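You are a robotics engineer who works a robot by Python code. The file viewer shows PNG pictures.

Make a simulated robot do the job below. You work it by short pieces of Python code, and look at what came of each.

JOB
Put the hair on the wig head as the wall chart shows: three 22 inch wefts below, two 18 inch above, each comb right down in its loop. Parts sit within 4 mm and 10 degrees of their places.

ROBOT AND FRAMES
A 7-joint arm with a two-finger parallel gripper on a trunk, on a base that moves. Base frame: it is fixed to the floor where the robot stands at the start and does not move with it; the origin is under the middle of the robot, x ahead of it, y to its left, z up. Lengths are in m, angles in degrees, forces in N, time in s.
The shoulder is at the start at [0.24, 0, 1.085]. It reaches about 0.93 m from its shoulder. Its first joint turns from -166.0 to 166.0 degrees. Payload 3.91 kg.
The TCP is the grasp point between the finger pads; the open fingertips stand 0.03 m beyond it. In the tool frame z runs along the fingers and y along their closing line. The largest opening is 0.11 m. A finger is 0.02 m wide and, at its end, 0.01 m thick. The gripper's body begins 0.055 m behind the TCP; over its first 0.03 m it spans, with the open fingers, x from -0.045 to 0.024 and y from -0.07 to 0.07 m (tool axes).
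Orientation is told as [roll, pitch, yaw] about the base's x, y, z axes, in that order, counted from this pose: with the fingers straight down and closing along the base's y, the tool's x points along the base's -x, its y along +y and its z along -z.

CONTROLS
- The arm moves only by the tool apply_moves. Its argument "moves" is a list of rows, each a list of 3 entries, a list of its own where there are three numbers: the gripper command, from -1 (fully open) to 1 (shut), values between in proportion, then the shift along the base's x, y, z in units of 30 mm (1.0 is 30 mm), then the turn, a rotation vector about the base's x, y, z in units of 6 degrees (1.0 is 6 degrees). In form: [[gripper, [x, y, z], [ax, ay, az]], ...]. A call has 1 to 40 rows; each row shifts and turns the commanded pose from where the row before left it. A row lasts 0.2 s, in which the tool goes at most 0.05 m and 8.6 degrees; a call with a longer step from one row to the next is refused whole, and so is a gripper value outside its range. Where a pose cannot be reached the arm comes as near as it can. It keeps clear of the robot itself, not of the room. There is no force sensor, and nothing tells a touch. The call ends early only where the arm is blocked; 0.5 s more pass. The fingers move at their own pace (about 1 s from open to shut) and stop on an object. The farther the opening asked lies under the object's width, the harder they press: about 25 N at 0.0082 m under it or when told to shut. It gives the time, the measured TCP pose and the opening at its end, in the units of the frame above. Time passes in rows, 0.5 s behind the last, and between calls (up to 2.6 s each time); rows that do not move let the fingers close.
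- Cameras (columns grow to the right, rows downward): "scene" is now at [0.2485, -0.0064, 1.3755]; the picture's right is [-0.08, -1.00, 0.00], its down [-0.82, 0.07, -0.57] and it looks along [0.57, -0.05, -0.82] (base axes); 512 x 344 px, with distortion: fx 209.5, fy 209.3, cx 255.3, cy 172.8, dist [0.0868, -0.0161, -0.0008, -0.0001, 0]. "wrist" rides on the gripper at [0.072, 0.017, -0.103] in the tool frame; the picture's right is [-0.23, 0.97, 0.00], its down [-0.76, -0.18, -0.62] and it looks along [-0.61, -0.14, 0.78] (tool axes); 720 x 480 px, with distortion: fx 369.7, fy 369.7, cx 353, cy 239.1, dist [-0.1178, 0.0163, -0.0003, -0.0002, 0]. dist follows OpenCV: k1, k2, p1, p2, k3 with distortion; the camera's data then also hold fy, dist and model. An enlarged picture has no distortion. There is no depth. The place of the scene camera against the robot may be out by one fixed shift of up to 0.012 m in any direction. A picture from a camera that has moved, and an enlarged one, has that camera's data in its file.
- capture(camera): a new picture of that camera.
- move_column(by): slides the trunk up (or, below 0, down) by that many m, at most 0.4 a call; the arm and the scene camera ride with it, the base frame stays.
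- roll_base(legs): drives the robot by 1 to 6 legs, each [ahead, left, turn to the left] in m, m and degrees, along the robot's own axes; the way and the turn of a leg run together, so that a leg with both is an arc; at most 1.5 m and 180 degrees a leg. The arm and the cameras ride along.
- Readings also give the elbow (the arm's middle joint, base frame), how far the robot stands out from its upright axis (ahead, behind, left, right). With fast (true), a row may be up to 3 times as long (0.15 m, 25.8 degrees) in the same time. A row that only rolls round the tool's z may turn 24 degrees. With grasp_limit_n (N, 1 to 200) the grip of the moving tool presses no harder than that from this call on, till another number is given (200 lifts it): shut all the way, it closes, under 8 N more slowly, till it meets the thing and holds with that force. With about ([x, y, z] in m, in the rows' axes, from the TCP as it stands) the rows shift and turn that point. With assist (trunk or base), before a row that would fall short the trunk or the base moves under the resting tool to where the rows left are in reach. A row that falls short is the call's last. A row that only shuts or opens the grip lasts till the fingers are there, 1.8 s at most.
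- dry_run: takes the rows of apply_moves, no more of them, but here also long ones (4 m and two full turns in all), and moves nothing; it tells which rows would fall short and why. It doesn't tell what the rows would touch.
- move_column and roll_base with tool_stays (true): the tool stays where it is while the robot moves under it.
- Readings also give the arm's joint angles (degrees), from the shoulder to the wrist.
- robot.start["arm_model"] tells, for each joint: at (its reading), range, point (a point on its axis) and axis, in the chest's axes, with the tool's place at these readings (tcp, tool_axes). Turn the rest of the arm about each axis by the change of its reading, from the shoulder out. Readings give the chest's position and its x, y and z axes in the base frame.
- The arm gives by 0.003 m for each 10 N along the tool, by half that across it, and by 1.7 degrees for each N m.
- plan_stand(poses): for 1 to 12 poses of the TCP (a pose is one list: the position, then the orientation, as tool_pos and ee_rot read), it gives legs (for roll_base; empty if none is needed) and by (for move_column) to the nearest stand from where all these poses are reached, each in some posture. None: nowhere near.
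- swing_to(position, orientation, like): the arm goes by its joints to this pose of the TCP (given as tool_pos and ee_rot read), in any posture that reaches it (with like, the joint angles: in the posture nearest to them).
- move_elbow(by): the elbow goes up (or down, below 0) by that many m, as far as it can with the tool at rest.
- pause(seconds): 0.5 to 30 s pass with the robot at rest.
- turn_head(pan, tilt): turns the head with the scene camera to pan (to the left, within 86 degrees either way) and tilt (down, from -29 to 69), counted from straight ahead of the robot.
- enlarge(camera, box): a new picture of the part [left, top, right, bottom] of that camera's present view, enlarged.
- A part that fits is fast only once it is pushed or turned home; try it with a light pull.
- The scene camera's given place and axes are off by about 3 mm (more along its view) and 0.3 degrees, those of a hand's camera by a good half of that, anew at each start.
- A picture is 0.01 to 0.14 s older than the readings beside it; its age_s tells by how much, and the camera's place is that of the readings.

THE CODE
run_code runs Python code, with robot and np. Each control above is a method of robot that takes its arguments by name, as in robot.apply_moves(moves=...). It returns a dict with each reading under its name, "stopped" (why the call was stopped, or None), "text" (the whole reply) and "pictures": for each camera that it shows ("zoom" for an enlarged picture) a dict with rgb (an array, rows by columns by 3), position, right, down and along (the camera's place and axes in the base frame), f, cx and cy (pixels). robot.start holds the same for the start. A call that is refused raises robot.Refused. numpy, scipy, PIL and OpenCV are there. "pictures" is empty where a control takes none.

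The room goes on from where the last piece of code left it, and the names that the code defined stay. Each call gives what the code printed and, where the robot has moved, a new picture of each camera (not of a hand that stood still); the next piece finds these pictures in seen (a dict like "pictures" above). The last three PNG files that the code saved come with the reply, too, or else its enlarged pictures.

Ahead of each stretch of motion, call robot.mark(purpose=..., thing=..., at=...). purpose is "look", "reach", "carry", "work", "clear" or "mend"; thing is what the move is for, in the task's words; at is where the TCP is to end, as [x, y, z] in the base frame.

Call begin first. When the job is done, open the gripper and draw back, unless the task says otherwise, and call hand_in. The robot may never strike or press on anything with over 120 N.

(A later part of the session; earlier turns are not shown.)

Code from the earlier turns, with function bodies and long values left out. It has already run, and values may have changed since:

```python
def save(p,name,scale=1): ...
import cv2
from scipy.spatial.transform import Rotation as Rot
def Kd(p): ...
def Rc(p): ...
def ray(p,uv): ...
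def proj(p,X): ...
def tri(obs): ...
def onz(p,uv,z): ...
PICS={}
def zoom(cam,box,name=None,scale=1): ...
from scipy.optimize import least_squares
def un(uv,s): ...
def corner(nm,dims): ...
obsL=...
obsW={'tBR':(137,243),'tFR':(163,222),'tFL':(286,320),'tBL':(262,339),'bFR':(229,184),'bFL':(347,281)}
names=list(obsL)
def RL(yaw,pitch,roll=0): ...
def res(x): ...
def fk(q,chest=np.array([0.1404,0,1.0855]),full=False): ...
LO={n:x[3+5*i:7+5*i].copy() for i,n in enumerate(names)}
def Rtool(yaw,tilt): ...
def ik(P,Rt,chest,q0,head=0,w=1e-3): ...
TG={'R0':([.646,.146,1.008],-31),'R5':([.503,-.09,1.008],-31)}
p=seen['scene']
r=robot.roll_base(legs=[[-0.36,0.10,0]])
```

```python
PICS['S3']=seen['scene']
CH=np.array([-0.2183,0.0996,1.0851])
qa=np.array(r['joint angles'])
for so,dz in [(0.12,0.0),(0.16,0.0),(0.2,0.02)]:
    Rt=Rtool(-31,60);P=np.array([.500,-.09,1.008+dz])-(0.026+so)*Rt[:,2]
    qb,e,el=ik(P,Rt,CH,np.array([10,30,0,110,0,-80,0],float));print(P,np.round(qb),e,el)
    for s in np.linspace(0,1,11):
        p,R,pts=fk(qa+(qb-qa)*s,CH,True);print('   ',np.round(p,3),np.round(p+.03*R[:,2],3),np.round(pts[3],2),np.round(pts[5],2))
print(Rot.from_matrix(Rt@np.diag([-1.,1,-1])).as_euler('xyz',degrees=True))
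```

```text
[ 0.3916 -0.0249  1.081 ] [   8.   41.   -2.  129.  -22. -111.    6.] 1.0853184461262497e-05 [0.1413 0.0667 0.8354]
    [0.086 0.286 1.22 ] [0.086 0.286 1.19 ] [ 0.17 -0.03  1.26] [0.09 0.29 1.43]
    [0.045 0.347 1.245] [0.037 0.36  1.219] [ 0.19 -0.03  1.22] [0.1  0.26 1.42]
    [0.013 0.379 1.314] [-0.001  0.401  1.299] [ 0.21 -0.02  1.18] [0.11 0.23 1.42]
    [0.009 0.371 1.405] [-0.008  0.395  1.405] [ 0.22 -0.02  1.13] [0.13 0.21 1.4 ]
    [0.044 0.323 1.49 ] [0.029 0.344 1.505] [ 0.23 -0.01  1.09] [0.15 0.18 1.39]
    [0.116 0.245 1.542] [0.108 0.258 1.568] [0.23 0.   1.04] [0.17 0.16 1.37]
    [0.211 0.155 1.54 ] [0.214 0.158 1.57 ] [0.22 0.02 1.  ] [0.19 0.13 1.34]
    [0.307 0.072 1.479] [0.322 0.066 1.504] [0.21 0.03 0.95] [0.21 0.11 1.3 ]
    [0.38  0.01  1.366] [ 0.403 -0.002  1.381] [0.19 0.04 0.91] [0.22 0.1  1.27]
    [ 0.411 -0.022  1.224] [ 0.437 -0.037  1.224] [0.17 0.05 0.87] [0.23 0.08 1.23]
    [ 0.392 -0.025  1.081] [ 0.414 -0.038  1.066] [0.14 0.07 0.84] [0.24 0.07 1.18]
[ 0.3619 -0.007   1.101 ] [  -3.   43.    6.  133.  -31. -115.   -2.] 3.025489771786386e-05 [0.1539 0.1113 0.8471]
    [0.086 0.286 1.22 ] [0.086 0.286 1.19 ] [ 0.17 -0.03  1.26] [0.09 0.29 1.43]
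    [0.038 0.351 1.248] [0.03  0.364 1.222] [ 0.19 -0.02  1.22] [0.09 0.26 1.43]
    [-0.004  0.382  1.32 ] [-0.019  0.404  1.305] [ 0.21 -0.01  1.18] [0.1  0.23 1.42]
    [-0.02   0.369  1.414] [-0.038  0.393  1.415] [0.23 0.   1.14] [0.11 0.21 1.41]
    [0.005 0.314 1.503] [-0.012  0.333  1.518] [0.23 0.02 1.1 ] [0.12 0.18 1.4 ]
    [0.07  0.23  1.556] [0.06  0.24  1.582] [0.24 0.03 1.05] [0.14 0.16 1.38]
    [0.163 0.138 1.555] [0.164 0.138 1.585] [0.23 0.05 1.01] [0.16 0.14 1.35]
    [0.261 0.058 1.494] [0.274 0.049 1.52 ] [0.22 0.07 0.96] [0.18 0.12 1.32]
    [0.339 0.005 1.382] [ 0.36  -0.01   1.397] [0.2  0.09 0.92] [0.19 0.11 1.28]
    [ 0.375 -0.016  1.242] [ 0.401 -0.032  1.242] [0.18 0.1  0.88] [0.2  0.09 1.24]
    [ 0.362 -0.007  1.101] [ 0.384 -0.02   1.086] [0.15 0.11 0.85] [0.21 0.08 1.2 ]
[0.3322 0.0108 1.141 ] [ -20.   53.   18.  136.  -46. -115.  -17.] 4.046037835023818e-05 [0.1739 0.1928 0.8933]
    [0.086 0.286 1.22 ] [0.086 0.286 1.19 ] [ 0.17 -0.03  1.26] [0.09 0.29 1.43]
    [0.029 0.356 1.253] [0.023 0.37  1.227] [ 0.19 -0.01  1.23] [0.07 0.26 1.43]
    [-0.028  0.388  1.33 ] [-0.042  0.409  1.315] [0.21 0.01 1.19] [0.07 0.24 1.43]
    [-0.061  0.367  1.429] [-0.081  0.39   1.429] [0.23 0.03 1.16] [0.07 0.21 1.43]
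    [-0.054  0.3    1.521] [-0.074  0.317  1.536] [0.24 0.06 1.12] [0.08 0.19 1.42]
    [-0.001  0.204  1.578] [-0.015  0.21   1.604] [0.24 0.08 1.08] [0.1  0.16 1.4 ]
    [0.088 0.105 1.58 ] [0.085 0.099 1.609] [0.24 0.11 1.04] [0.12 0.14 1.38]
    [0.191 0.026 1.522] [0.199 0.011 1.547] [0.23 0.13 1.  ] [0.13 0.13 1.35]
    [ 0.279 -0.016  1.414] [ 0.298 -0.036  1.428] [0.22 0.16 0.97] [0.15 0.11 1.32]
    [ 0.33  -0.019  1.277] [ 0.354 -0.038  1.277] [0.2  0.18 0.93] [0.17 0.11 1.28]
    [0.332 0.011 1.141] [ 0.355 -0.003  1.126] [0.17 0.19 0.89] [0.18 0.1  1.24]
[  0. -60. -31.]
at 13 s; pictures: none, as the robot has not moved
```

```python
Rt=Rtool(-31,60);P=np.array([0.378,-0.016,1.061])
qb,e,el=ik(P,Rt,CH,np.array([10,30,0,110,0,-80,0],float));print(np.round(qb),e,el)
robot.mark(purpose="reach", thing="22 inch weft", at=P.tolist())
try:
    r=robot.swing_to(position=P.tolist(),orientation=[0,-60,-31],like=np.round(qb,1).tolist()); print(r['text'])
except robot.Refused as ex: print('refused',ex)
```

```text
[   7.   37.   -3.  133.  -24. -111.    7.] 1.1042357049494697e-05 [0.1228 0.0733 0.8168]
clock: 20.7
tool_pos: [0.377, -0.0167, 1.0605]
ee_rot: [-0.2, -60.0, -31.0]
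opening: 0.1101
joint angles: [-65.9, 118.8, 88.1, 132.5, -52.0, -32.0, -74.8]
elbow: [0.041, 0.3722, 1.2617]
trunk travel left (down, up): [-0.6, 0.082]
robot x, y, heading: [-0.3576, 0.1003, -0.0]
stands out: [0.797, 0.34, 0.348, 0.34]
chest position: [-0.2194, 0.0997, 1.0862]
chest axes: [[1.0, -0.003, -0.0001], [0.003, 1.0, 0.0], [0.0001, 0.0, 1.0]]
head pan, tilt: [-22.0, 30.1]
at 21 s; pictures: scene, wrist
```

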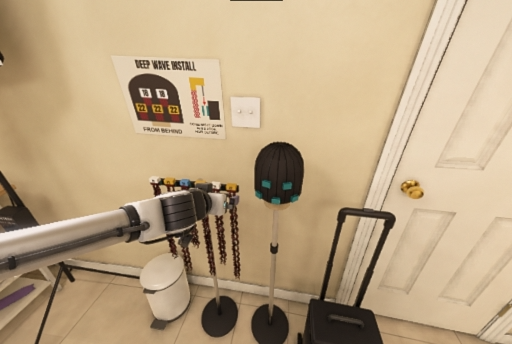

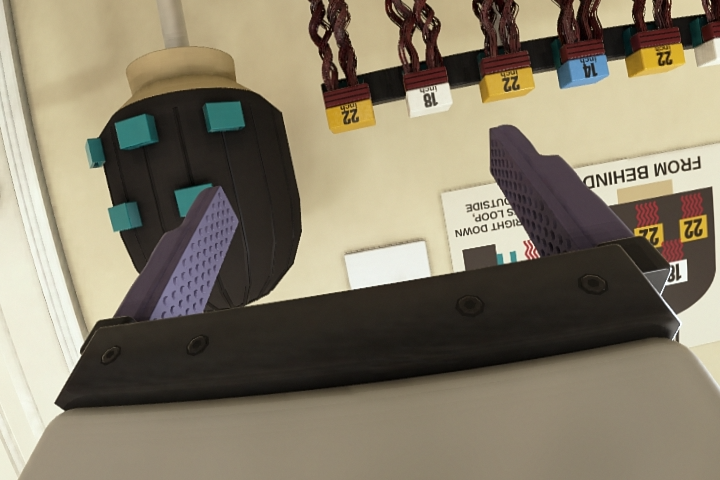

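```python
PICS['S4']=seen['scene'];PICS['W4']=seen['wrist'];R4=r
zoom('scene',[105,50,240,142],'chart',2)
zoom('wrist',[80,85,260,245],'w4head',1.5)
zoom('wrist',[300,60,480,150],'w4rack',1.5)
print({k:v for k,v in seen['wrist'].items() if k!='rgb'})
```

```text
{'position': array([0.278 , 0.0642, 1.0486]), 'right': array([0.6002, 0.7756, 0.1958]), 'down': array([-0.2264, -0.0701,  0.9715]), 'along': array([ 0.7672, -0.6273,  0.1335]), 'f': 369.7, 'cx': 353.0, 'cy': 239.1, 'fy': 369.7, 'dist': array([-0.1178,  0.0163, -0.0003, -0.0002,  0.    ]), 'model': 'radial', 'age_s': 0.05}
at 21 s; pictures: chart.png, w4head.png, w4rack.png
```

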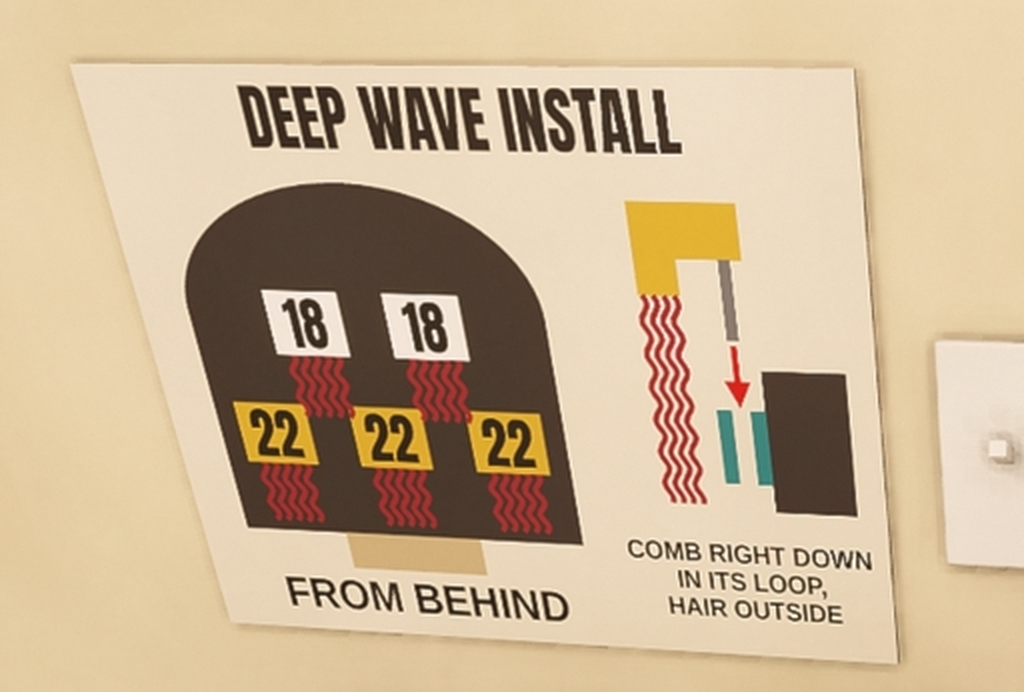

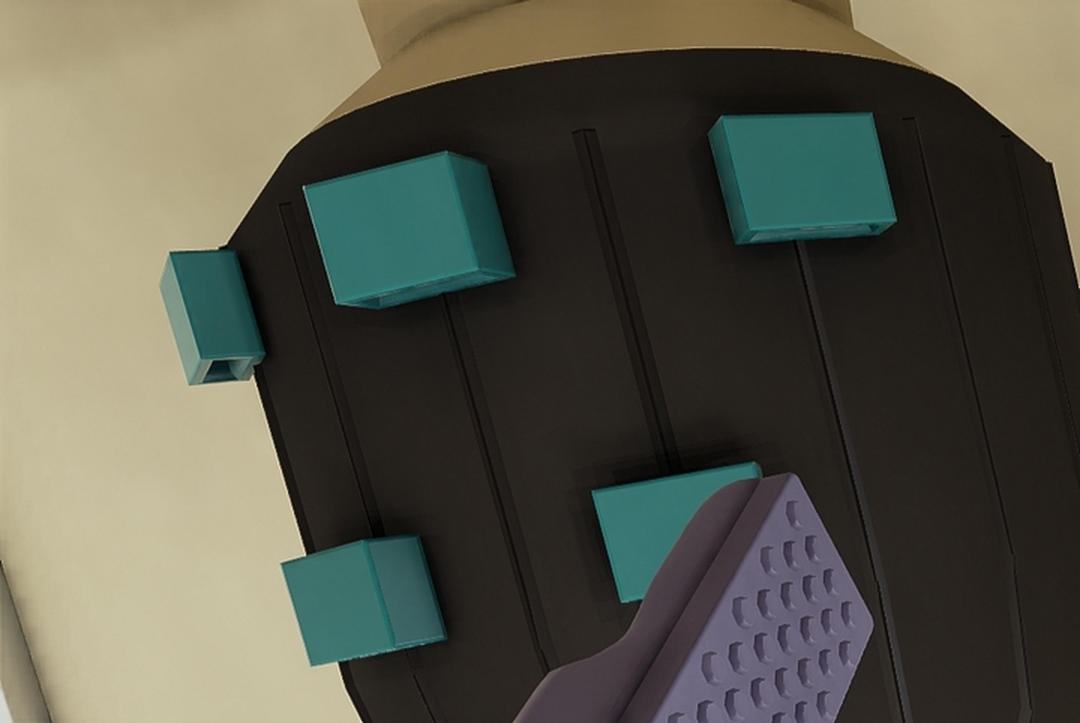

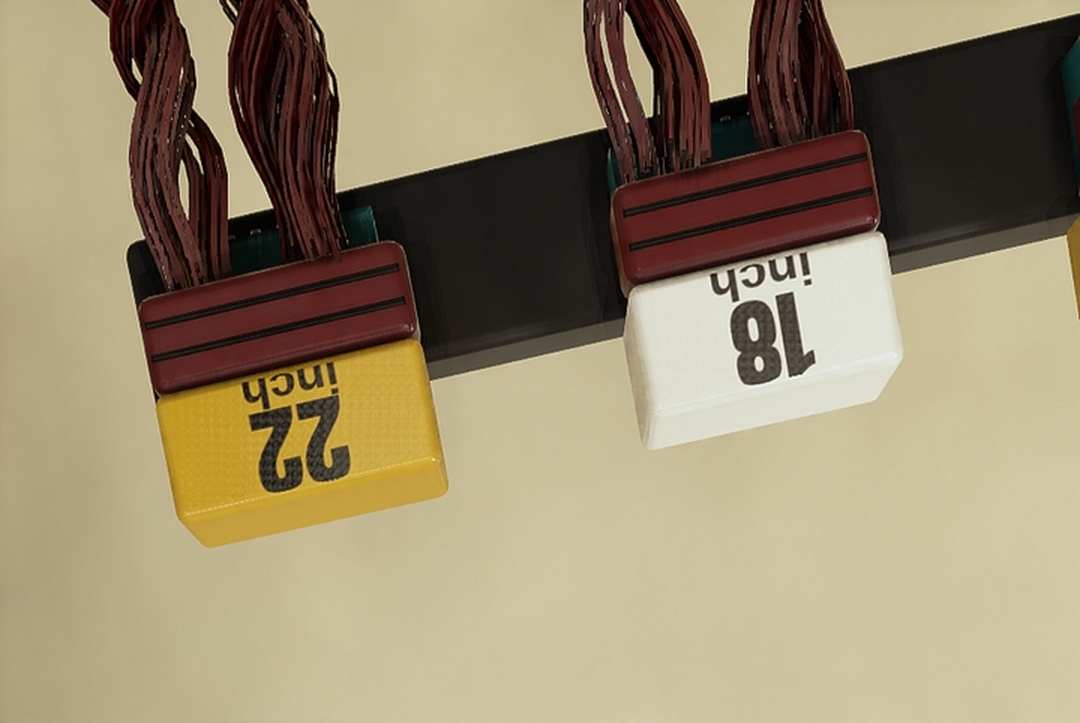

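```python
from scipy.ndimage import map_coordinates, gaussian_filter
def zoom_at(cam,X,name,full,mag=6,show=False):
    H,W=full['rgb'].shape[:2];w,h=W/mag,H/mag
    u,v=proj(full,X)[0]
    l=int(np.clip(u-w/2,0,W-w));t=int(np.clip(v-h/2,0,H-h))
    p=robot.enlarge(camera=cam,box=[l,t,int(l+w),int(t+h)])['pictures']['zoom'];p['cam']=cam;PICS[name]=p
    if show: save(p,name+'.png',show)
    return p
for n in names: zoom_at('wrist',LO[n][:3]-[0,0,.012],'w4'+n,PICS['W4'])
rk=np.array([-0.515,-0.857,0]);B0=np.array([0.6465,0.1457,1.019])
for i in range(6): zoom_at('wrist',B0+rk*0.055*i-[0,0,.012],'w4B%d'%i,PICS['W4'])
zoom_at('scene',LO['L1'][:3]+[0,0,.03],'s4head',PICS['S4'])
zoom_at('scene',B0+rk*0.22,'s4rack',PICS['S4'],show=2)
def sheet(ims,name,cols=3,scale=1):
    ims=[np.asarray(i['rgb'] if isinstance(i,dict) else i) for i in ims]
    H=max(i.shape[0] for i in ims);W=max(i.shape[1] for i in ims);rows=(len(ims)+cols-1)//cols
    S=np.zeros((rows*H,cols*W,3),np.uint8)
    for k,i in enumerate(ims): S[(k//cols)*H:(k//cols)*H+i.shape[0],(k%cols)*W:(k%cols)*W+i.shape[1]]=i
    save(S,name,scale)
sheet([PICS['w4B%d'%i] for i in range(6)],'blocks.png',2)
sheet([PICS['w4'+n] for n in names]+[PICS['s4head']],'loops.png',2)
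```

```text
at 21 s; pictures: s4rack.png, blocks.png, loops.png
```

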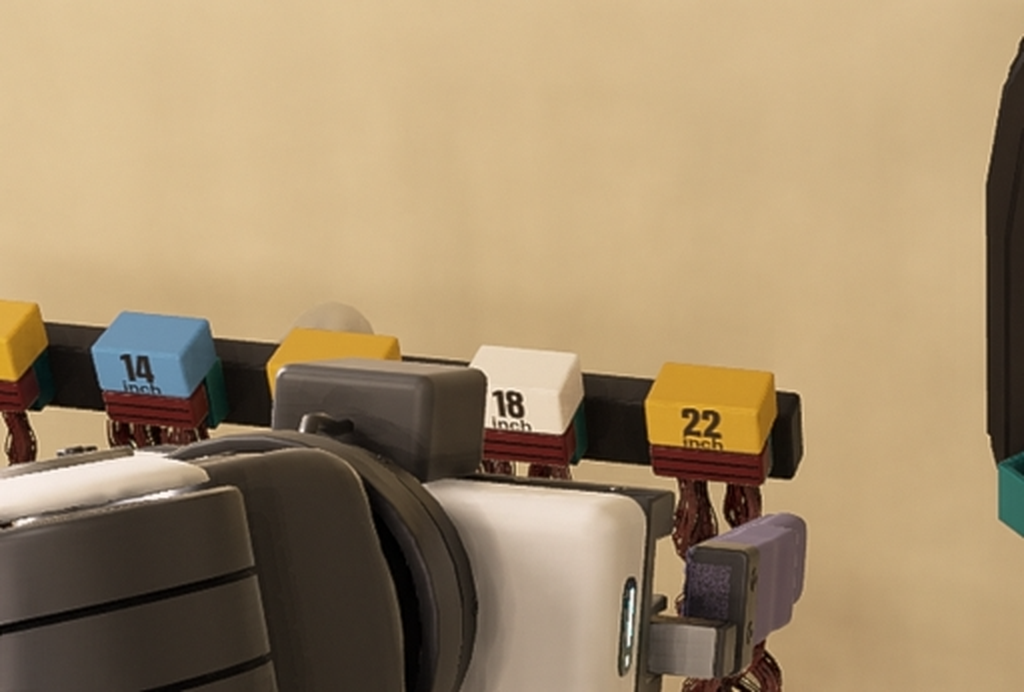

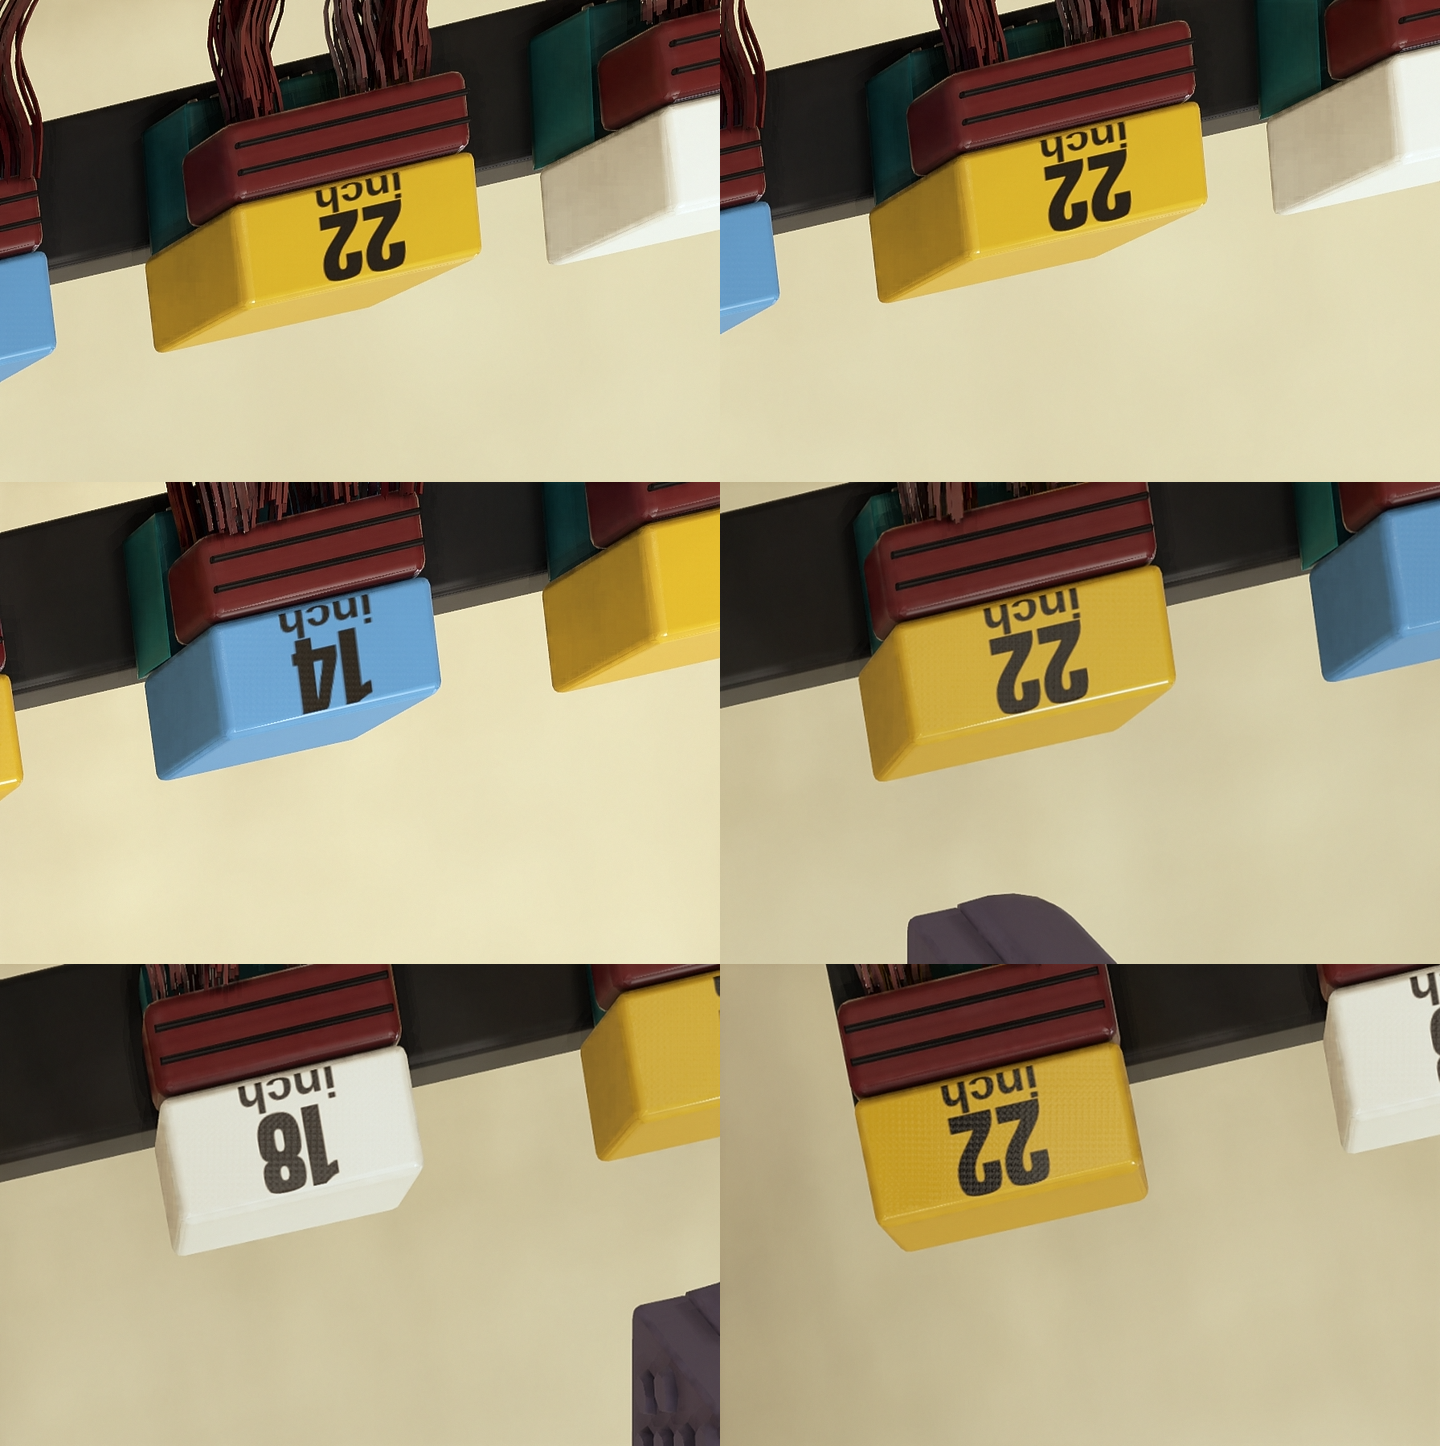

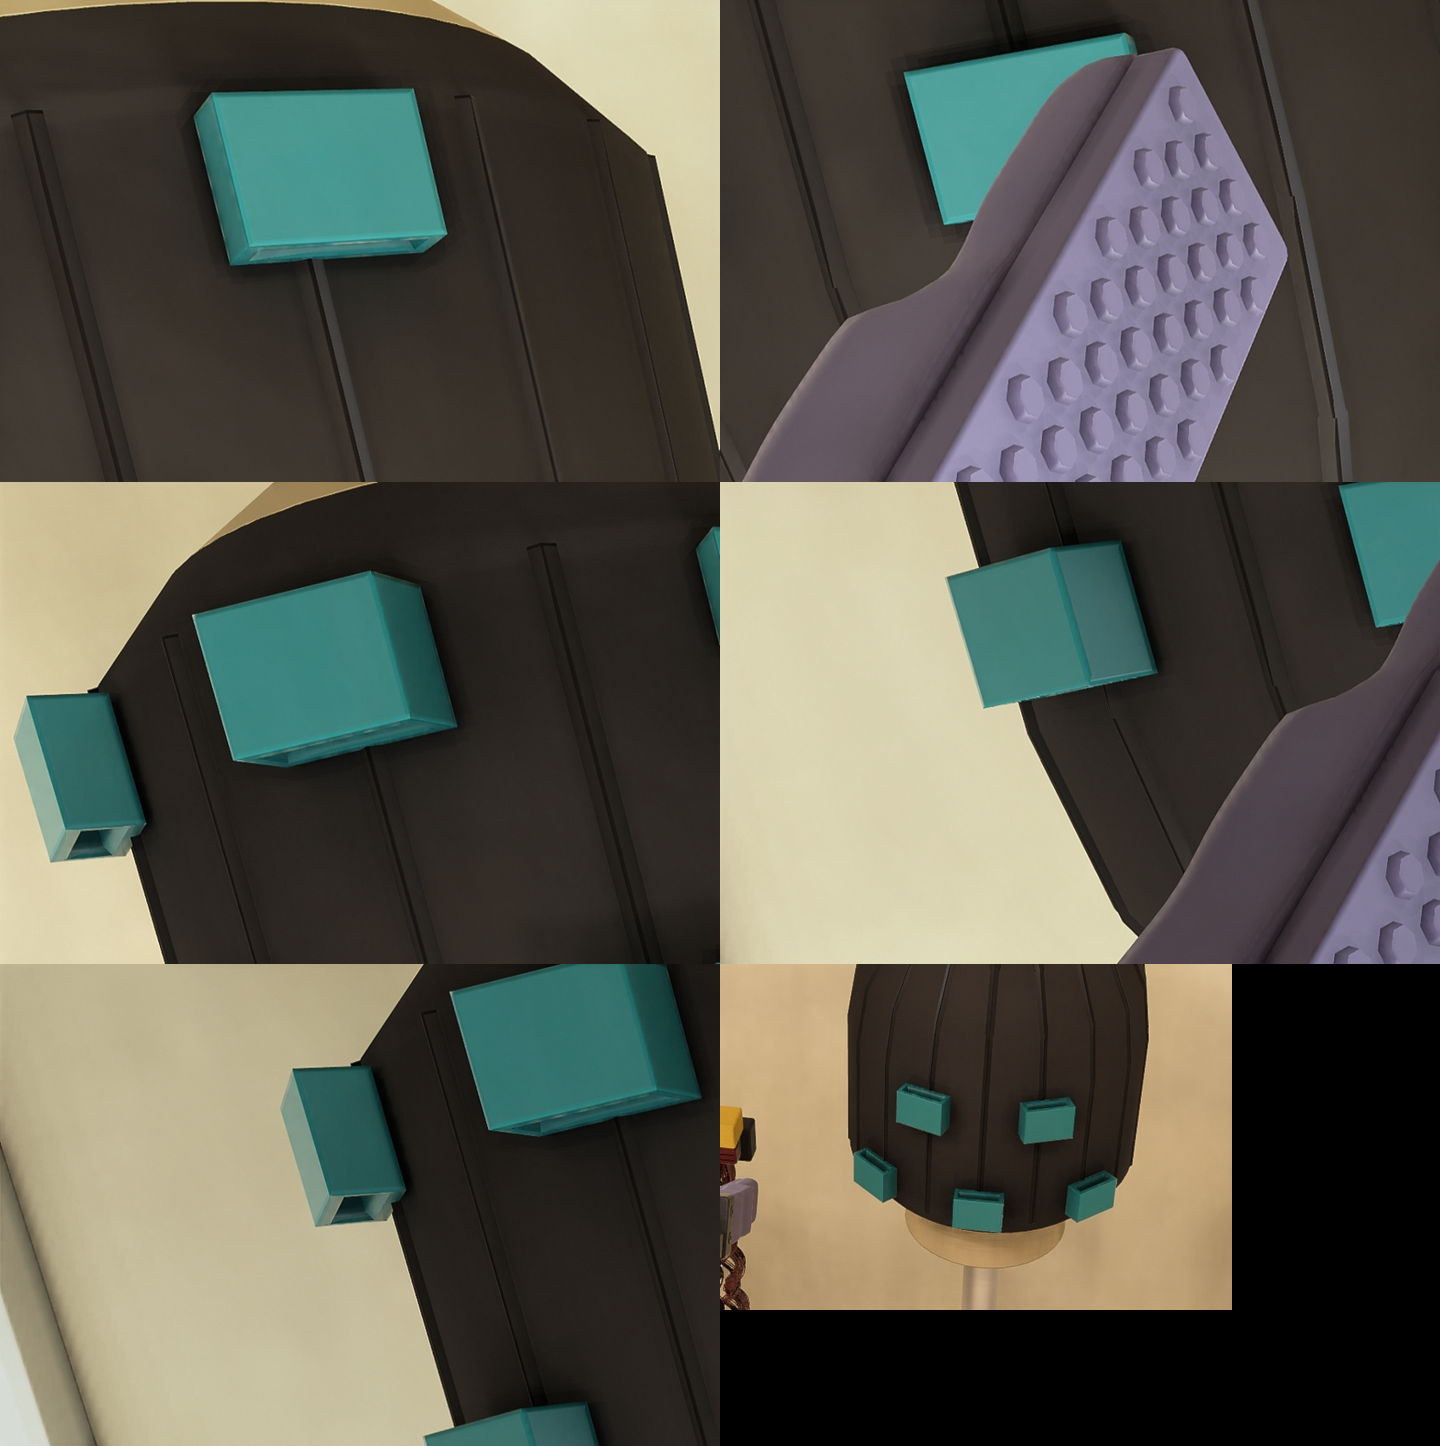

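```python
import itertools
EDGES=[]
for ax in range(3):
    o=[a for a in range(3) if a!=ax]
    for s1,s2 in itertools.product([-1,1],[-1,1]): EDGES.append((ax,o[0],s1,o[1],s2))
# parameter store: name -> (value array, prior mean, prior sigma)
PAR={}
def addpar(n,v,sig,mean=None):
    v=np.array(v,float);PAR[n]=[v.copy(),v.copy() if mean is None else np.array(mean,float),np.broadcast_to(np.array(sig,float),v.shape).copy()]
def V(n): return PAR[n][0]
addpar('cam_wrist',np.zeros(6),[.002]*3+[.004]*3);addpar('cam_scene',np.zeros(6),[.003,.003,.004]+[.006]*3);addpar('shift',np.zeros(3),.007)
addpar('Ldim',[.0094,.0265,.0191],.003)
for n in names: addpar(n,list(LO[n][:3]+[-.0015,-.001,-.0067])+[LO[n][3],0,0],[.02]*3+[5,.05,.05])
addpar('Bdh',[.0195,.016],.005);addpar('Brad',[.0012],.0005)
BT=['18','22','14','22','18','22']
for t,w in [('14',.028),('18',.030),('22',.032)]: addpar('Bw'+t,[w],.004)
for i in range(6): addpar('B%d'%i,list(B0+rk*0.055*i-[0,0,.003])+[-31,0,0],[.02]*3+[5,3,3])
OBJT={'B%d'%i:BT[i] for i in range(6)}
def objgeom(o):
    v=V(o);R=RL(*v[3:6])
    if o in OBJT: dims=np.array([V('Bdh')[0],V('Bw'+OBJT[o])[0],V('Bdh')[1]]);rad=V('Brad')[0]
    else: dims=V('Ldim');rad=0.
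    return v[:3]-R[:,2]*dims[2]/2,R,dims/2-rad,rad
SHOT={}
def regshot(shot,pics,cam,sig=(.0004,.0006)):
    if 'shot_'+shot not in PAR: addpar('shot_'+shot,np.zeros(6),[sig[0]]*3+[sig[1]]*3)
    for n in pics: SHOT[n]=(shot,cam)
def campose(n):
    p=PICS[n];shot,cam=SHOT[n];R=Rc(p);c=V('cam_'+cam)+V('shot_'+shot)
    pos=np.array(p['position'])+R.T@c[:3]+(V('shift') if cam=='scene' else 0)
    return pos,cv2.Rodrigues(c[3:])[0]@R
def cpic(n):
    pos,R=campose(n);q=dict(PICS[n]);q.update(position=pos,right=R[0],down=R[1],along=R[2]);return q
def pj(p,pos,R,X):
    c=(X-pos)@R.T;return np.stack([p['f']*c[:,0]/c[:,2]+p['cx'],p['f']*c[:,1]/c[:,2]+p['cy']],1),c[:,2]
def colscore(rgb,o):
    a=rgb.astype(float)+3;r_,g,b=a[...,0],a[...,1],a[...,2];s=r_+g+b
    if o not in OBJT: return ((g-r_)/s>0.07)&((b-r_)/s>0.03)
    t=OBJT[o]
    if t=='22': return ((r_-b)/s>0.22)&(g/r_>0.55)&(s>150)
    if t=='14': return ((b-r_)/s>0.08)&(s>200)
    return ((r_-b)/s<0.105)&(s>300)&(g>b-3)
MEAS={}
def measure(n,o,rng=10,step=8,skip=()):
    p=PICS[n];pos,R=campose(n);c,Ro,hs,rad=objgeom(o)
    if '_g' not in p: p['_g']=np.stack([gaussian_filter(p['rgb'][...,k].astype(float),0.7) for k in range(3)],-1)
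    G=p['_g'];H,W=G.shape[:2];cl=Ro.T@(pos-c);out=[];cc=pj(p,pos,R,c[None])[0][0]
    for ei,(ax,a1,s1,a2,s2) in enumerate(EDGES):
        v1=s1*cl[a1]>hs[a1];v2=s2*cl[a2]>hs[a2]
        if v1==v2 or ei in skip: continue
        if o in OBJT and ax==1 and s1==-1 and s2==-1: wgt=0.3
        else: wgt=1.
        A=np.zeros(3);A[a1]=s1*hs[a1];A[a2]=s2*hs[a2];B=A.copy();A[ax]=-hs[ax];B[ax]=hs[ax]
        uv,z=pj(p,pos,R,np.array([c+Ro@A,c+Ro@B]));L=np.linalg.norm(uv[1]-uv[0])
        if L<10: continue
        t=(uv[1]-uv[0])/L;nr=np.array([-t[1],t[0]]);sg=1 if nr@(uv[0]-cc)>0 else -1;nr=nr*sg
        for s in np.linspace(.12,.88,max(3,min(14,int(L/step)))):
            q=uv[0]+(uv[1]-uv[0])*s+nr*rad*p['f']/z.mean()
            d=np.arange(-rng-4,rng+4.01,0.25);pts=q+d[:,None]*nr
            if pts.min()<2 or pts[:,0].max()>W-3 or pts[:,1].max()>H-3: continue
            pr=np.mean([np.stack([map_coordinates(G[...,k],[pts[:,1]+e*t[1],pts[:,0]+e*t[0]],order=1) for k in range(3)],-1) for e in (-1.5,0,1.5)],0)
            m=colscore(pr,o);g=np.linalg.norm(pr[4:]-pr[:-4],axis=1);g=np.r_[0,0,g,0,0]
            ok=np.zeros(len(d),bool);ok[14:-14]=m[:-28]&~m[28:]
            if not ok.any(): continue
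            k=int(np.argmax(g*ok))
            if g[k]<5 or g[k]<g[k-1] or g[k]<g[k+1]: continue
            w=np.clip(g[k-5:k+6]-0.6*g[k],0,None);dk=(w*d[k-5:k+6]).sum()/w.sum()
            out.append((ei,sg,*(q+dk*nr),wgt))
    MEAS[(n,o)]=np.array(out).reshape(-1,5);return len(out)
EA=np.zeros((12,3));EB=np.zeros((12,3))
for ei,(ax,a1,s1,a2,s2) in enumerate(EDGES):
    EA[ei,a1]=EB[ei,a1]=s1;EA[ei,a2]=EB[ei,a2]=s2;EA[ei,ax]=-1;EB[ei,ax]=1
def eres(n,o):
    M=MEAS[(n,o)]
    if len(M)==0: return np.zeros(0)
    p=PICS[n];pos,R=campose(n);c,Ro,hs,rad=objgeom(o);ei=M[:,0].astype(int)
    a,za=pj(p,pos,R,c+(EA[ei]*hs)@Ro.T);b,zb=pj(p,pos,R,c+(EB[ei]*hs)@Ro.T)
    t=b-a;t/=np.linalg.norm(t,axis=1)[:,None];nr=np.stack([-t[:,1],t[:,0]],1)*M[:,1:2]
    return (((M[:,2:4]-a)*nr).sum(1)-rad*p['f']/((za+zb)/2))*M[:,4]
def deps(n,o):
    shot,cam=SHOT[n];d={'cam_'+cam,'shot_'+shot,o}
    if cam=='scene': d.add('shift')
    return d|({'Bdh','Brad','Bw'+OBJT[o]} if o in OBJT else {'Ldim'})
def solve(keys,free=None,it=6,sig=1.2):
    if free is None: free=sorted(set().union(*[deps(*k) for k in keys]))
    idx={};N=0
    for f_ in free: idx[f_]=N;N+=len(V(f_))
    for _ in range(it):
        Hh=np.zeros((N,N));g=np.zeros(N)
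        for k in keys:
            r0=eres(*k)
            if not len(r0): continue
            cols=[];J=[]
            for f_ in deps(*k):
                if f_ not in idx: continue
                v=V(f_)
                for j in range(len(v)):
                    e=1e-6;v[j]+=e;J.append((eres(*k)-r0)/e);v[j]-=e;cols.append(idx[f_]+j)
            J=np.array(J).T;w=1/(1+(r0/1.0)**2)/sig**2
            Hh[np.ix_(cols,cols)]+=J.T@(J*w[:,None]);g[cols]+=J.T@(w*r0)
        for f_ in free:
            v,m,s=PAR[f_];i=np.arange(len(v))+idx[f_];Hh[i,i]+=1/s**2;g[i]+=(v-m)/s**2
        dx=-np.linalg.solve(Hh,g)
        for f_ in free: V(f_)[:]+=dx[idx[f_]:idx[f_]+len(V(f_))]
    sd=np.sqrt(np.diag(np.linalg.inv(Hh)))
    return {f_:sd[idx[f_]:idx[f_]+len(V(f_))] for f_ in free}
def overlay(n,objs,s=1,pts=True):
    p=PICS[n];pos,R=campose(n);im=cv2.resize(p['rgb'],None,fx=s,fy=s,interpolation=cv2.INTER_CUBIC).copy()
    for o in objs:
        c,Ro,hs,rad=objgeom(o);hs=hs+rad
        a,_=pj(p,pos,R,c+(EA*hs)@Ro.T);b,_=pj(p,pos,R,c+(EB*hs)@Ro.T)
        for u,v in zip(a,b): cv2.line(im,tuple(np.round(((u+.5)*s-.5)*16).astype(int)),tuple(np.round(((v+.5)*s-.5)*16).astype(int)),(255,0,255),1,cv2.LINE_AA,4)
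        if pts and (n,o) in MEAS:
            for m in MEAS[(n,o)]: cv2.circle(im,tuple(np.round((m[2:4]+.5)*s-.5).astype(int)),2,(255,0,0),-1)
    return im
regshot('s0',['S0head'],'scene');regshot('s2',['s2a','s2b'],'scene');regshot('s4',['s4head','s4rack'],'scene',(.001,.001))
regshot('w0',['w0a','w0b','w0c'],'wrist');regshot('w4',['w4'+n for n in names]+['w4B%d'%i for i in range(6)],'wrist')
# coarse start from hand-picked corners
man=[('s2a',n,c,un(uv,2)) for n in names for c,uv in obsL[n].items()]+[('w0c','L0',c,np.array(uv)) for c,uv in obsW.items()]
man+=[('w4L0','L0',c,np.array(uv)) for c,uv in {'bFR':(211,92),'bFL':(414,88),'tFL':(447,234),'tFR':(248,248),'tBR':(230,266)}.items()]
man+=[('w4L1','L1',c,np.array(uv)-[0,482]) for c,uv in {'bFR':(192,615),'bFL':(371,571),'tFL':(410,718),'tFR':(233,760),'tBL':(457,727)}.items()]
man+=[('w4U1','U1',c,np.array(uv)-[720,482]) for c,uv in {'bFR':(946,577),'bFL':(1053,548),'bBL':(1121,541),'tFR':(984,708),'tBL':(1158,673)}.items()]
man+=[('w4L2','L2',c,np.array(uv)-[0,964]) for c,uv in {'bFL':(293,1068),'bBL':(372,1066),'tBL':(407,1192),'tFR':(315,1227)}.items()]
man+=[('w4U0','U0',c,np.array(uv)-[720,0]) for c,uv in {'bFR':(904,72),'tFR':(944,225)}.items()]
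man+=[('s4head',n,c,np.array(uv)-[720,964]) for n,c,uv in [('L1','bFL',(952,1229)),('L1','bFR',(1002,1232)),('U0','tBL',(904,1082)),('U1','tBR',(1070,1097)),('L2','bFL',(1079,1222)),('L0','bFR',(886,1203))]]
fr=['cam_wrist','cam_scene','shift','Ldim']+names+['shot_'+s for s in ['s0','s2','s4','w0','w4']]
def setv(x):
    i=0
    for f_ in fr: V(f_)[:]=x[i:i+len(V(f_))];i+=len(V(f_))
def rr(x):
    setv(x);out=[];cp={n:campose(n) for n in set(m[0] for m in man)}
    for n,o,c,uv in man:
        d=V('Ldim');X=V(o)[:3]+RL(*V(o)[3:])@corner(c,(d[1],d[0],d[2]));out+=list(pj(PICS[n],*cp[n],X[None])[0][0]-uv)
    return np.r_[out,np.concatenate([(PAR[f_][0]-PAR[f_][1])/PAR[f_][2] for f_ in fr])]
f=least_squares(rr,np.concatenate([V(f_) for f_ in fr]),x_scale='jac');setv(f.x)
print(np.sqrt(np.mean(f.fun[:2*len(man)]**2)))
for f_ in fr: print(f_,V(f_))
sheet([overlay(n,['B%d'%i for i in range(6)]) for n in ['w4B1','w4B3','w4B5','w0a','w0b','s2b']],'o.png',2)
```

```text
0.8477002729684698
cam_wrist [ 0.0012  0.0002  0.0006  0.0017 -0.0006  0.0026]
cam_scene [ 0.0005  0.0013  0.0035 -0.0012 -0.0019  0.0015]
shift [-0.0024 -0.0037 -0.0036]
Ldim [0.0099 0.0273 0.0199]
L0 [  0.4551  -0.1825   0.9848 -73.3211  -0.006    0.0028]
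U0 [  0.4251  -0.1974   1.0445 -52.1072  -0.0029   0.002 ]
L1 [  0.4025  -0.2228   0.9848 -31.3466   0.0036  -0.0018]
U1 [  0.3902  -0.254    1.0447 -11.1926  -0.0017   0.0052]
L2 [ 0.3899 -0.288   0.9851  9.4814 -0.0021  0.0033]
shot_s0 [ 0. -0.  0.  0.  0.  0.]
shot_s2 [-0.      0.0002 -0.      0.0002 -0.      0.0001]
shot_s4 [ 0.0002 -0.0008  0.0005 -0.0007  0.0001 -0.0003]
shot_w0 [ 0.0002  0.     -0.0001 -0.     -0.0001 -0.    ]
shot_w4 [-0.0001 -0.      0.0001  0.      0.0001  0.0001]
at 21 s; pictures: o.png
```

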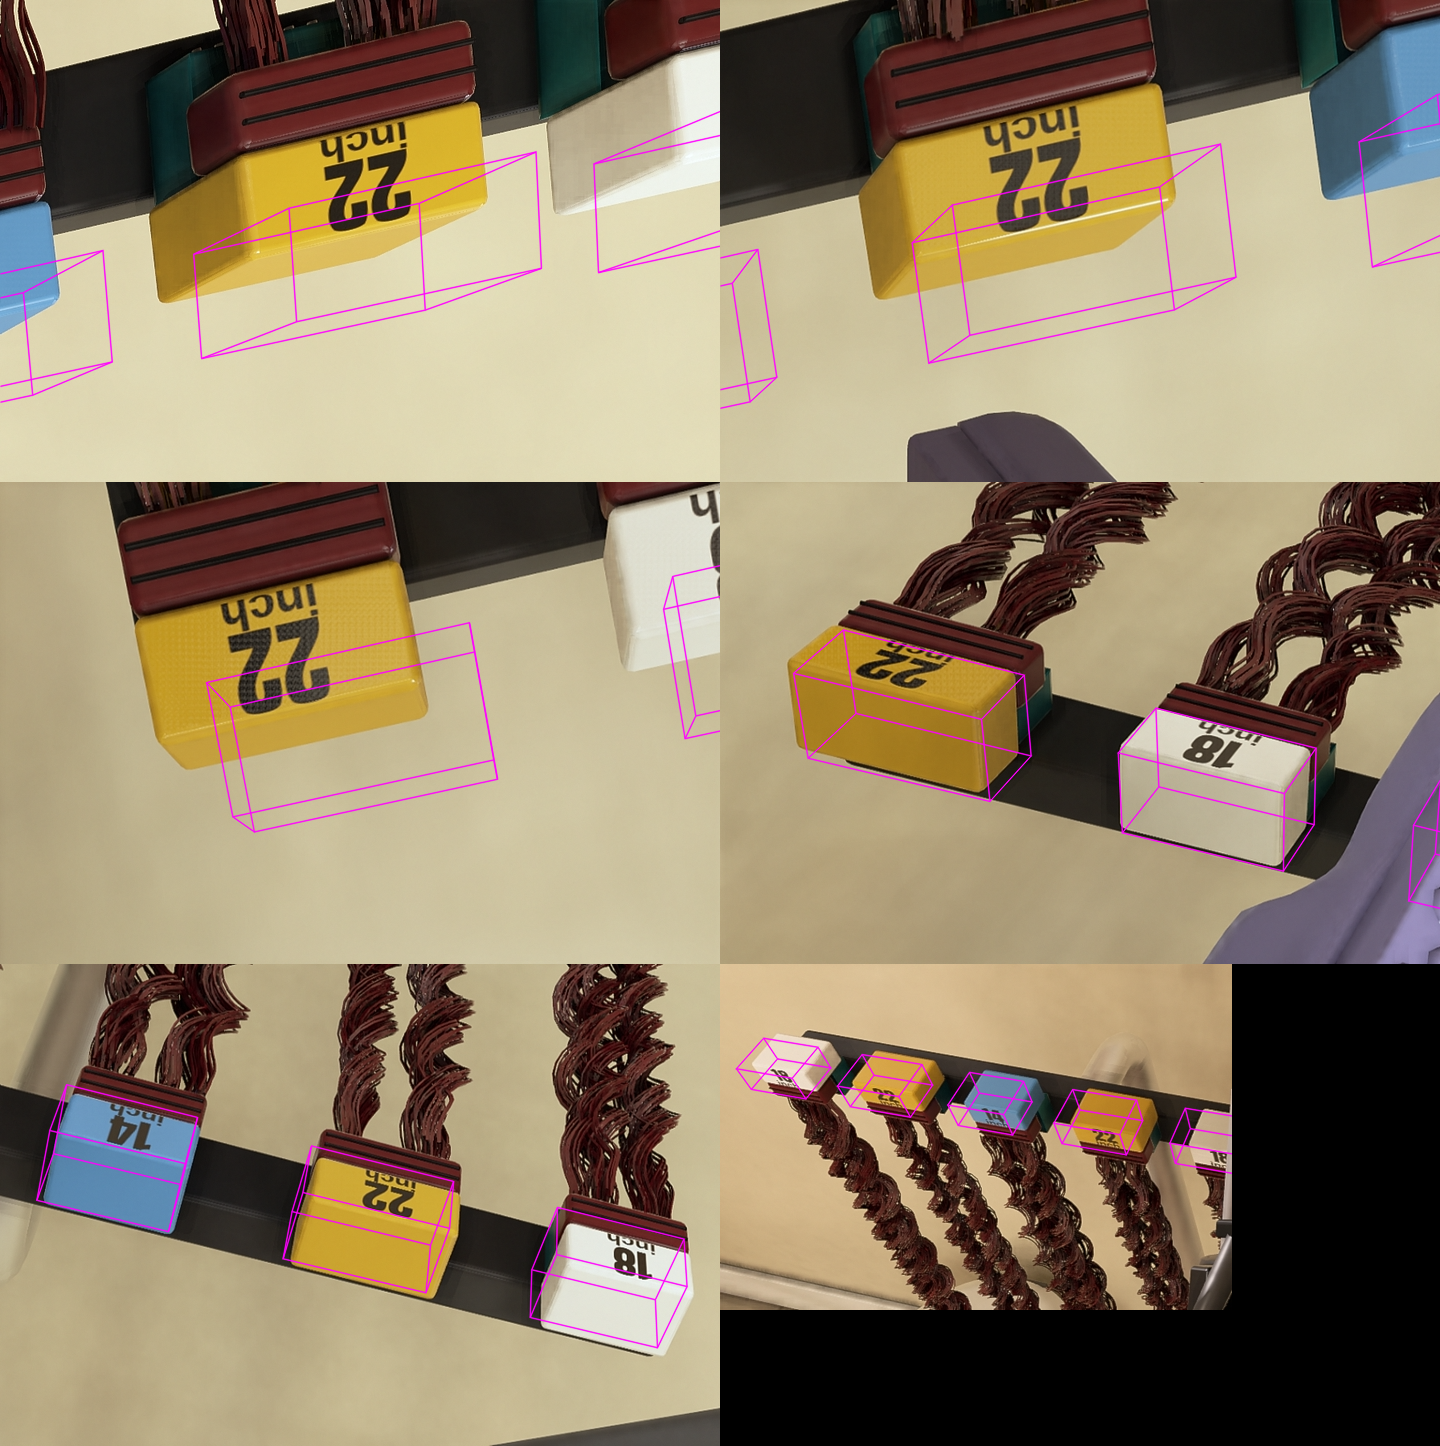

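```python
X5,e=tri([(cpic('w4B5'),(186,286)),(cpic('w0a'),(77,265))]);print(X5,e)
X1,e=tri([(cpic('w4B1'),(160,301)),(cpic('w0b'),(291,301))]);print(X1,e)
Rr=RL(-31,0)
c5=X5+Rr@[-.0092,.0155,0.0004];c1=X1+Rr@[-.0092,.0155,0.0004]
for i in range(6):
    c=c1+(c5-c1)*(i-1)/4;addpar('B%d'%i,list(c)+[-31,0,0],[.02]*3+[5,3,3])
KEYS=[(v,n) for n in names for v in ['s2a','S0head','s4head','w4'+n]]+[('w0c','L0')]
KEYS+=[('w4B%d'%i,'B%d'%i) for i in range(1,6)]+[('w4B1','B0'),('w0a','B5'),('w0a','B4'),('w0b','B0'),('w0b','B1'),('w0b','B2')]+[('s2b','B%d'%i) for i in range(4)]+[('s4rack','B%d'%i) for i in (2,4,5)]
for rng in [14,8,4,3]:
    for k in KEYS: measure(*k,rng=rng if k[0][0]=='w' else min(rng,5))
    sd=solve(KEYS,it=4)
for k in KEYS: r0=eres(*k);print(k,len(r0),round(float(np.median(np.abs(r0))),2),end='; ')
print()
for f_ in sd: print(f_,V(f_),'  sd',sd[f_])
sheet([overlay(n,['B%d'%i for i in range(6)]) for n in ['w4B1','w4B3','w4B5','w0a','w0b','s2b']],'o.png',2)
sheet([overlay(n,names) for n in ['w4L0','w4L1','w4U1','w0c','s2a','s4head']],'o2.png',2)
```

```text
[ 0.5071 -0.1197  1.0053] [0.00021241180883130293, 0.0002124118088315223]
[0.6304 0.076  1.004 ] [0.00018359819466502017, 0.00018359819466501963]
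('s2a', 'L0') 26 0.37; ('S0head', 'L0') 11 0.25; ('s4head', 'L0') 20 0.28; ('w4L0', 'L0') 62 0.13; ('s2a', 'U0') 36 0.13; ('S0head', 'U0') 20 0.17; ('s4head', 'U0') 22 0.18; ('w4U0', 'U0') 34 0.07; ('s2a', 'L1') 27 0.59; ('S0head', 'L1') 16 0.32; ('s4head', 'L1') 24 0.18; ('w4L1', 'L1') 68 0.18; ('s2a', 'U1') 36 0.27; ('S0head', 'U1') 19 0.25; ('s4head', 'U1') 24 0.08; ('w4U1', 'U1') 70 0.12; ('s2a', 'L2') 21 0.55; ('S0head', 'L2') 12 0.24; ('s4head', 'L2') 20 0.27; ('w4L2', 'L2') 29 0.39; ('w0c', 'L0') 53 0.31; ('w4B1', 'B1') 74 0.12; ('w4B2', 'B2') 70 0.16; ('w4B3', 'B3') 68 0.17; ('w4B4', 'B4') 22 0.13; ('w4B5', 'B5') 63 0.05; ('w4B1', 'B0') 14 0.1; ('w0a', 'B5') 59 0.21; ('w0a', 'B4') 46 0.31; ('w0b', 'B0') 26 0.14; ('w0b', 'B1') 52 0.25; ('w0b', 'B2') 50 0.28; ('s2b', 'B0') 20 0.24; ('s2b', 'B1') 28 0.2; ('s2b', 'B2') 23 0.21; ('s2b', 'B3') 27 0.15; ('s4rack', 'B2') 22 0.14; ('s4rack', 'B4') 13 0.16; ('s4rack', 'B5') 24 0.21; 
B0 [  0.6607   0.1435   1.0066 -32.0855  -2.6717  -1.8232]   sd [0.001  0.0018 0.0012 0.9323 0.7455 1.0714]
B1 [  0.6303   0.0941   1.0062 -31.9047  -2.2588  -0.1469]   sd [0.0009 0.0017 0.0011 0.4048 0.3577 0.184 ]
B2 [  0.5997   0.0451   1.0062 -32.125   -2.2246  -0.214 ]   sd [0.0008 0.0017 0.0011 0.3999 0.3472 0.2261]
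B3 [  0.5691  -0.0039   1.0063 -31.8405  -2.2802  -0.2839]   sd [0.0009 0.0017 0.0011 0.5017 0.3994 0.2346]
B4 [  0.5382  -0.0529   1.0062 -31.7222  -1.4419   0.0817]   sd [0.0008 0.0017 0.001  0.5462 0.9432 0.7515]
B5 [  0.5077  -0.102    1.0063 -31.951   -2.3655   0.0744]   sd [0.0008 0.0017 0.001  0.2754 0.4456 0.2506]
Bdh [0.021  0.0157]   sd [0.0001 0.0001]
Brad [0.0009]   sd [0.0001]
Bw14 [0.0288]   sd [0.0001]
Bw18 [0.0307]   sd [0.0001]
Bw22 [0.0338]   sd [0.0001]
L0 [  0.455   -0.1842   0.9856 -74.085   -0.011   -0.0016]   sd [0.0008 0.0018 0.001  0.4133 0.0497 0.0489]
L1 [  0.4019  -0.2242   0.9856 -32.6776  -0.0058  -0.0083]   sd [0.0008 0.0018 0.001  0.4507 0.0497 0.0487]
L2 [ 0.3893 -0.2896  0.9856  9.9098 -0.0016  0.0113]   sd [0.0008 0.0019 0.001  0.5322 0.0497 0.0494]
Ldim [0.0099 0.0274 0.0199]   sd [0.0001 0.0001 0.0001]
U0 [  0.4248  -0.1993   1.0455 -52.8559  -0.0006   0.0023]   sd [0.0008 0.0018 0.001  0.6715 0.0498 0.049 ]
U1 [  0.3896  -0.2557   1.0455 -11.1324  -0.0026   0.0052]   sd [0.0008 0.0018 0.001  0.2567 0.0493 0.0481]
cam_scene [ 0.0014 -0.0016  0.005   0.0004 -0.002  -0.0025]   sd [0.0023 0.002  0.0022 0.0023 0.0019 0.0014]
cam_wrist [0.0008 0.0018 0.0006 0.0012 0.0014 0.0007]   sd [0.0017 0.0009 0.0009 0.002  0.0014 0.0011]
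shift [-0.0045 -0.0044 -0.0031]   sd [0.0018 0.0027 0.0026]
shot_s0 [-0.0001 -0.      0.0001 -0.      0.0001 -0.    ]   sd [0.0004 0.0004 0.0004 0.0006 0.0006 0.0006]
shot_s2 [ 0.0001  0.0001 -0.      0.0002 -0.0001  0.    ]   sd [0.0004 0.0004 0.0004 0.0006 0.0006 0.0005]
shot_s4 [ 0.0002 -0.0008 -0.     -0.0006 -0.0002 -0.0001]   sd [0.0007 0.0008 0.0008 0.0009 0.0008 0.0007]
shot_w0 [ 0.0001  0.      0.     -0.     -0.      0.0001]   sd [0.0004 0.0004 0.0004 0.0006 0.0006 0.0006]
shot_w4 [-0.      0.0001 -0.      0.0001  0.0001 -0.0001]   sd [0.0004 0.0004 0.0004 0.0006 0.0006 0.0006]
at 21 s; pictures: o.png, o2.png
```

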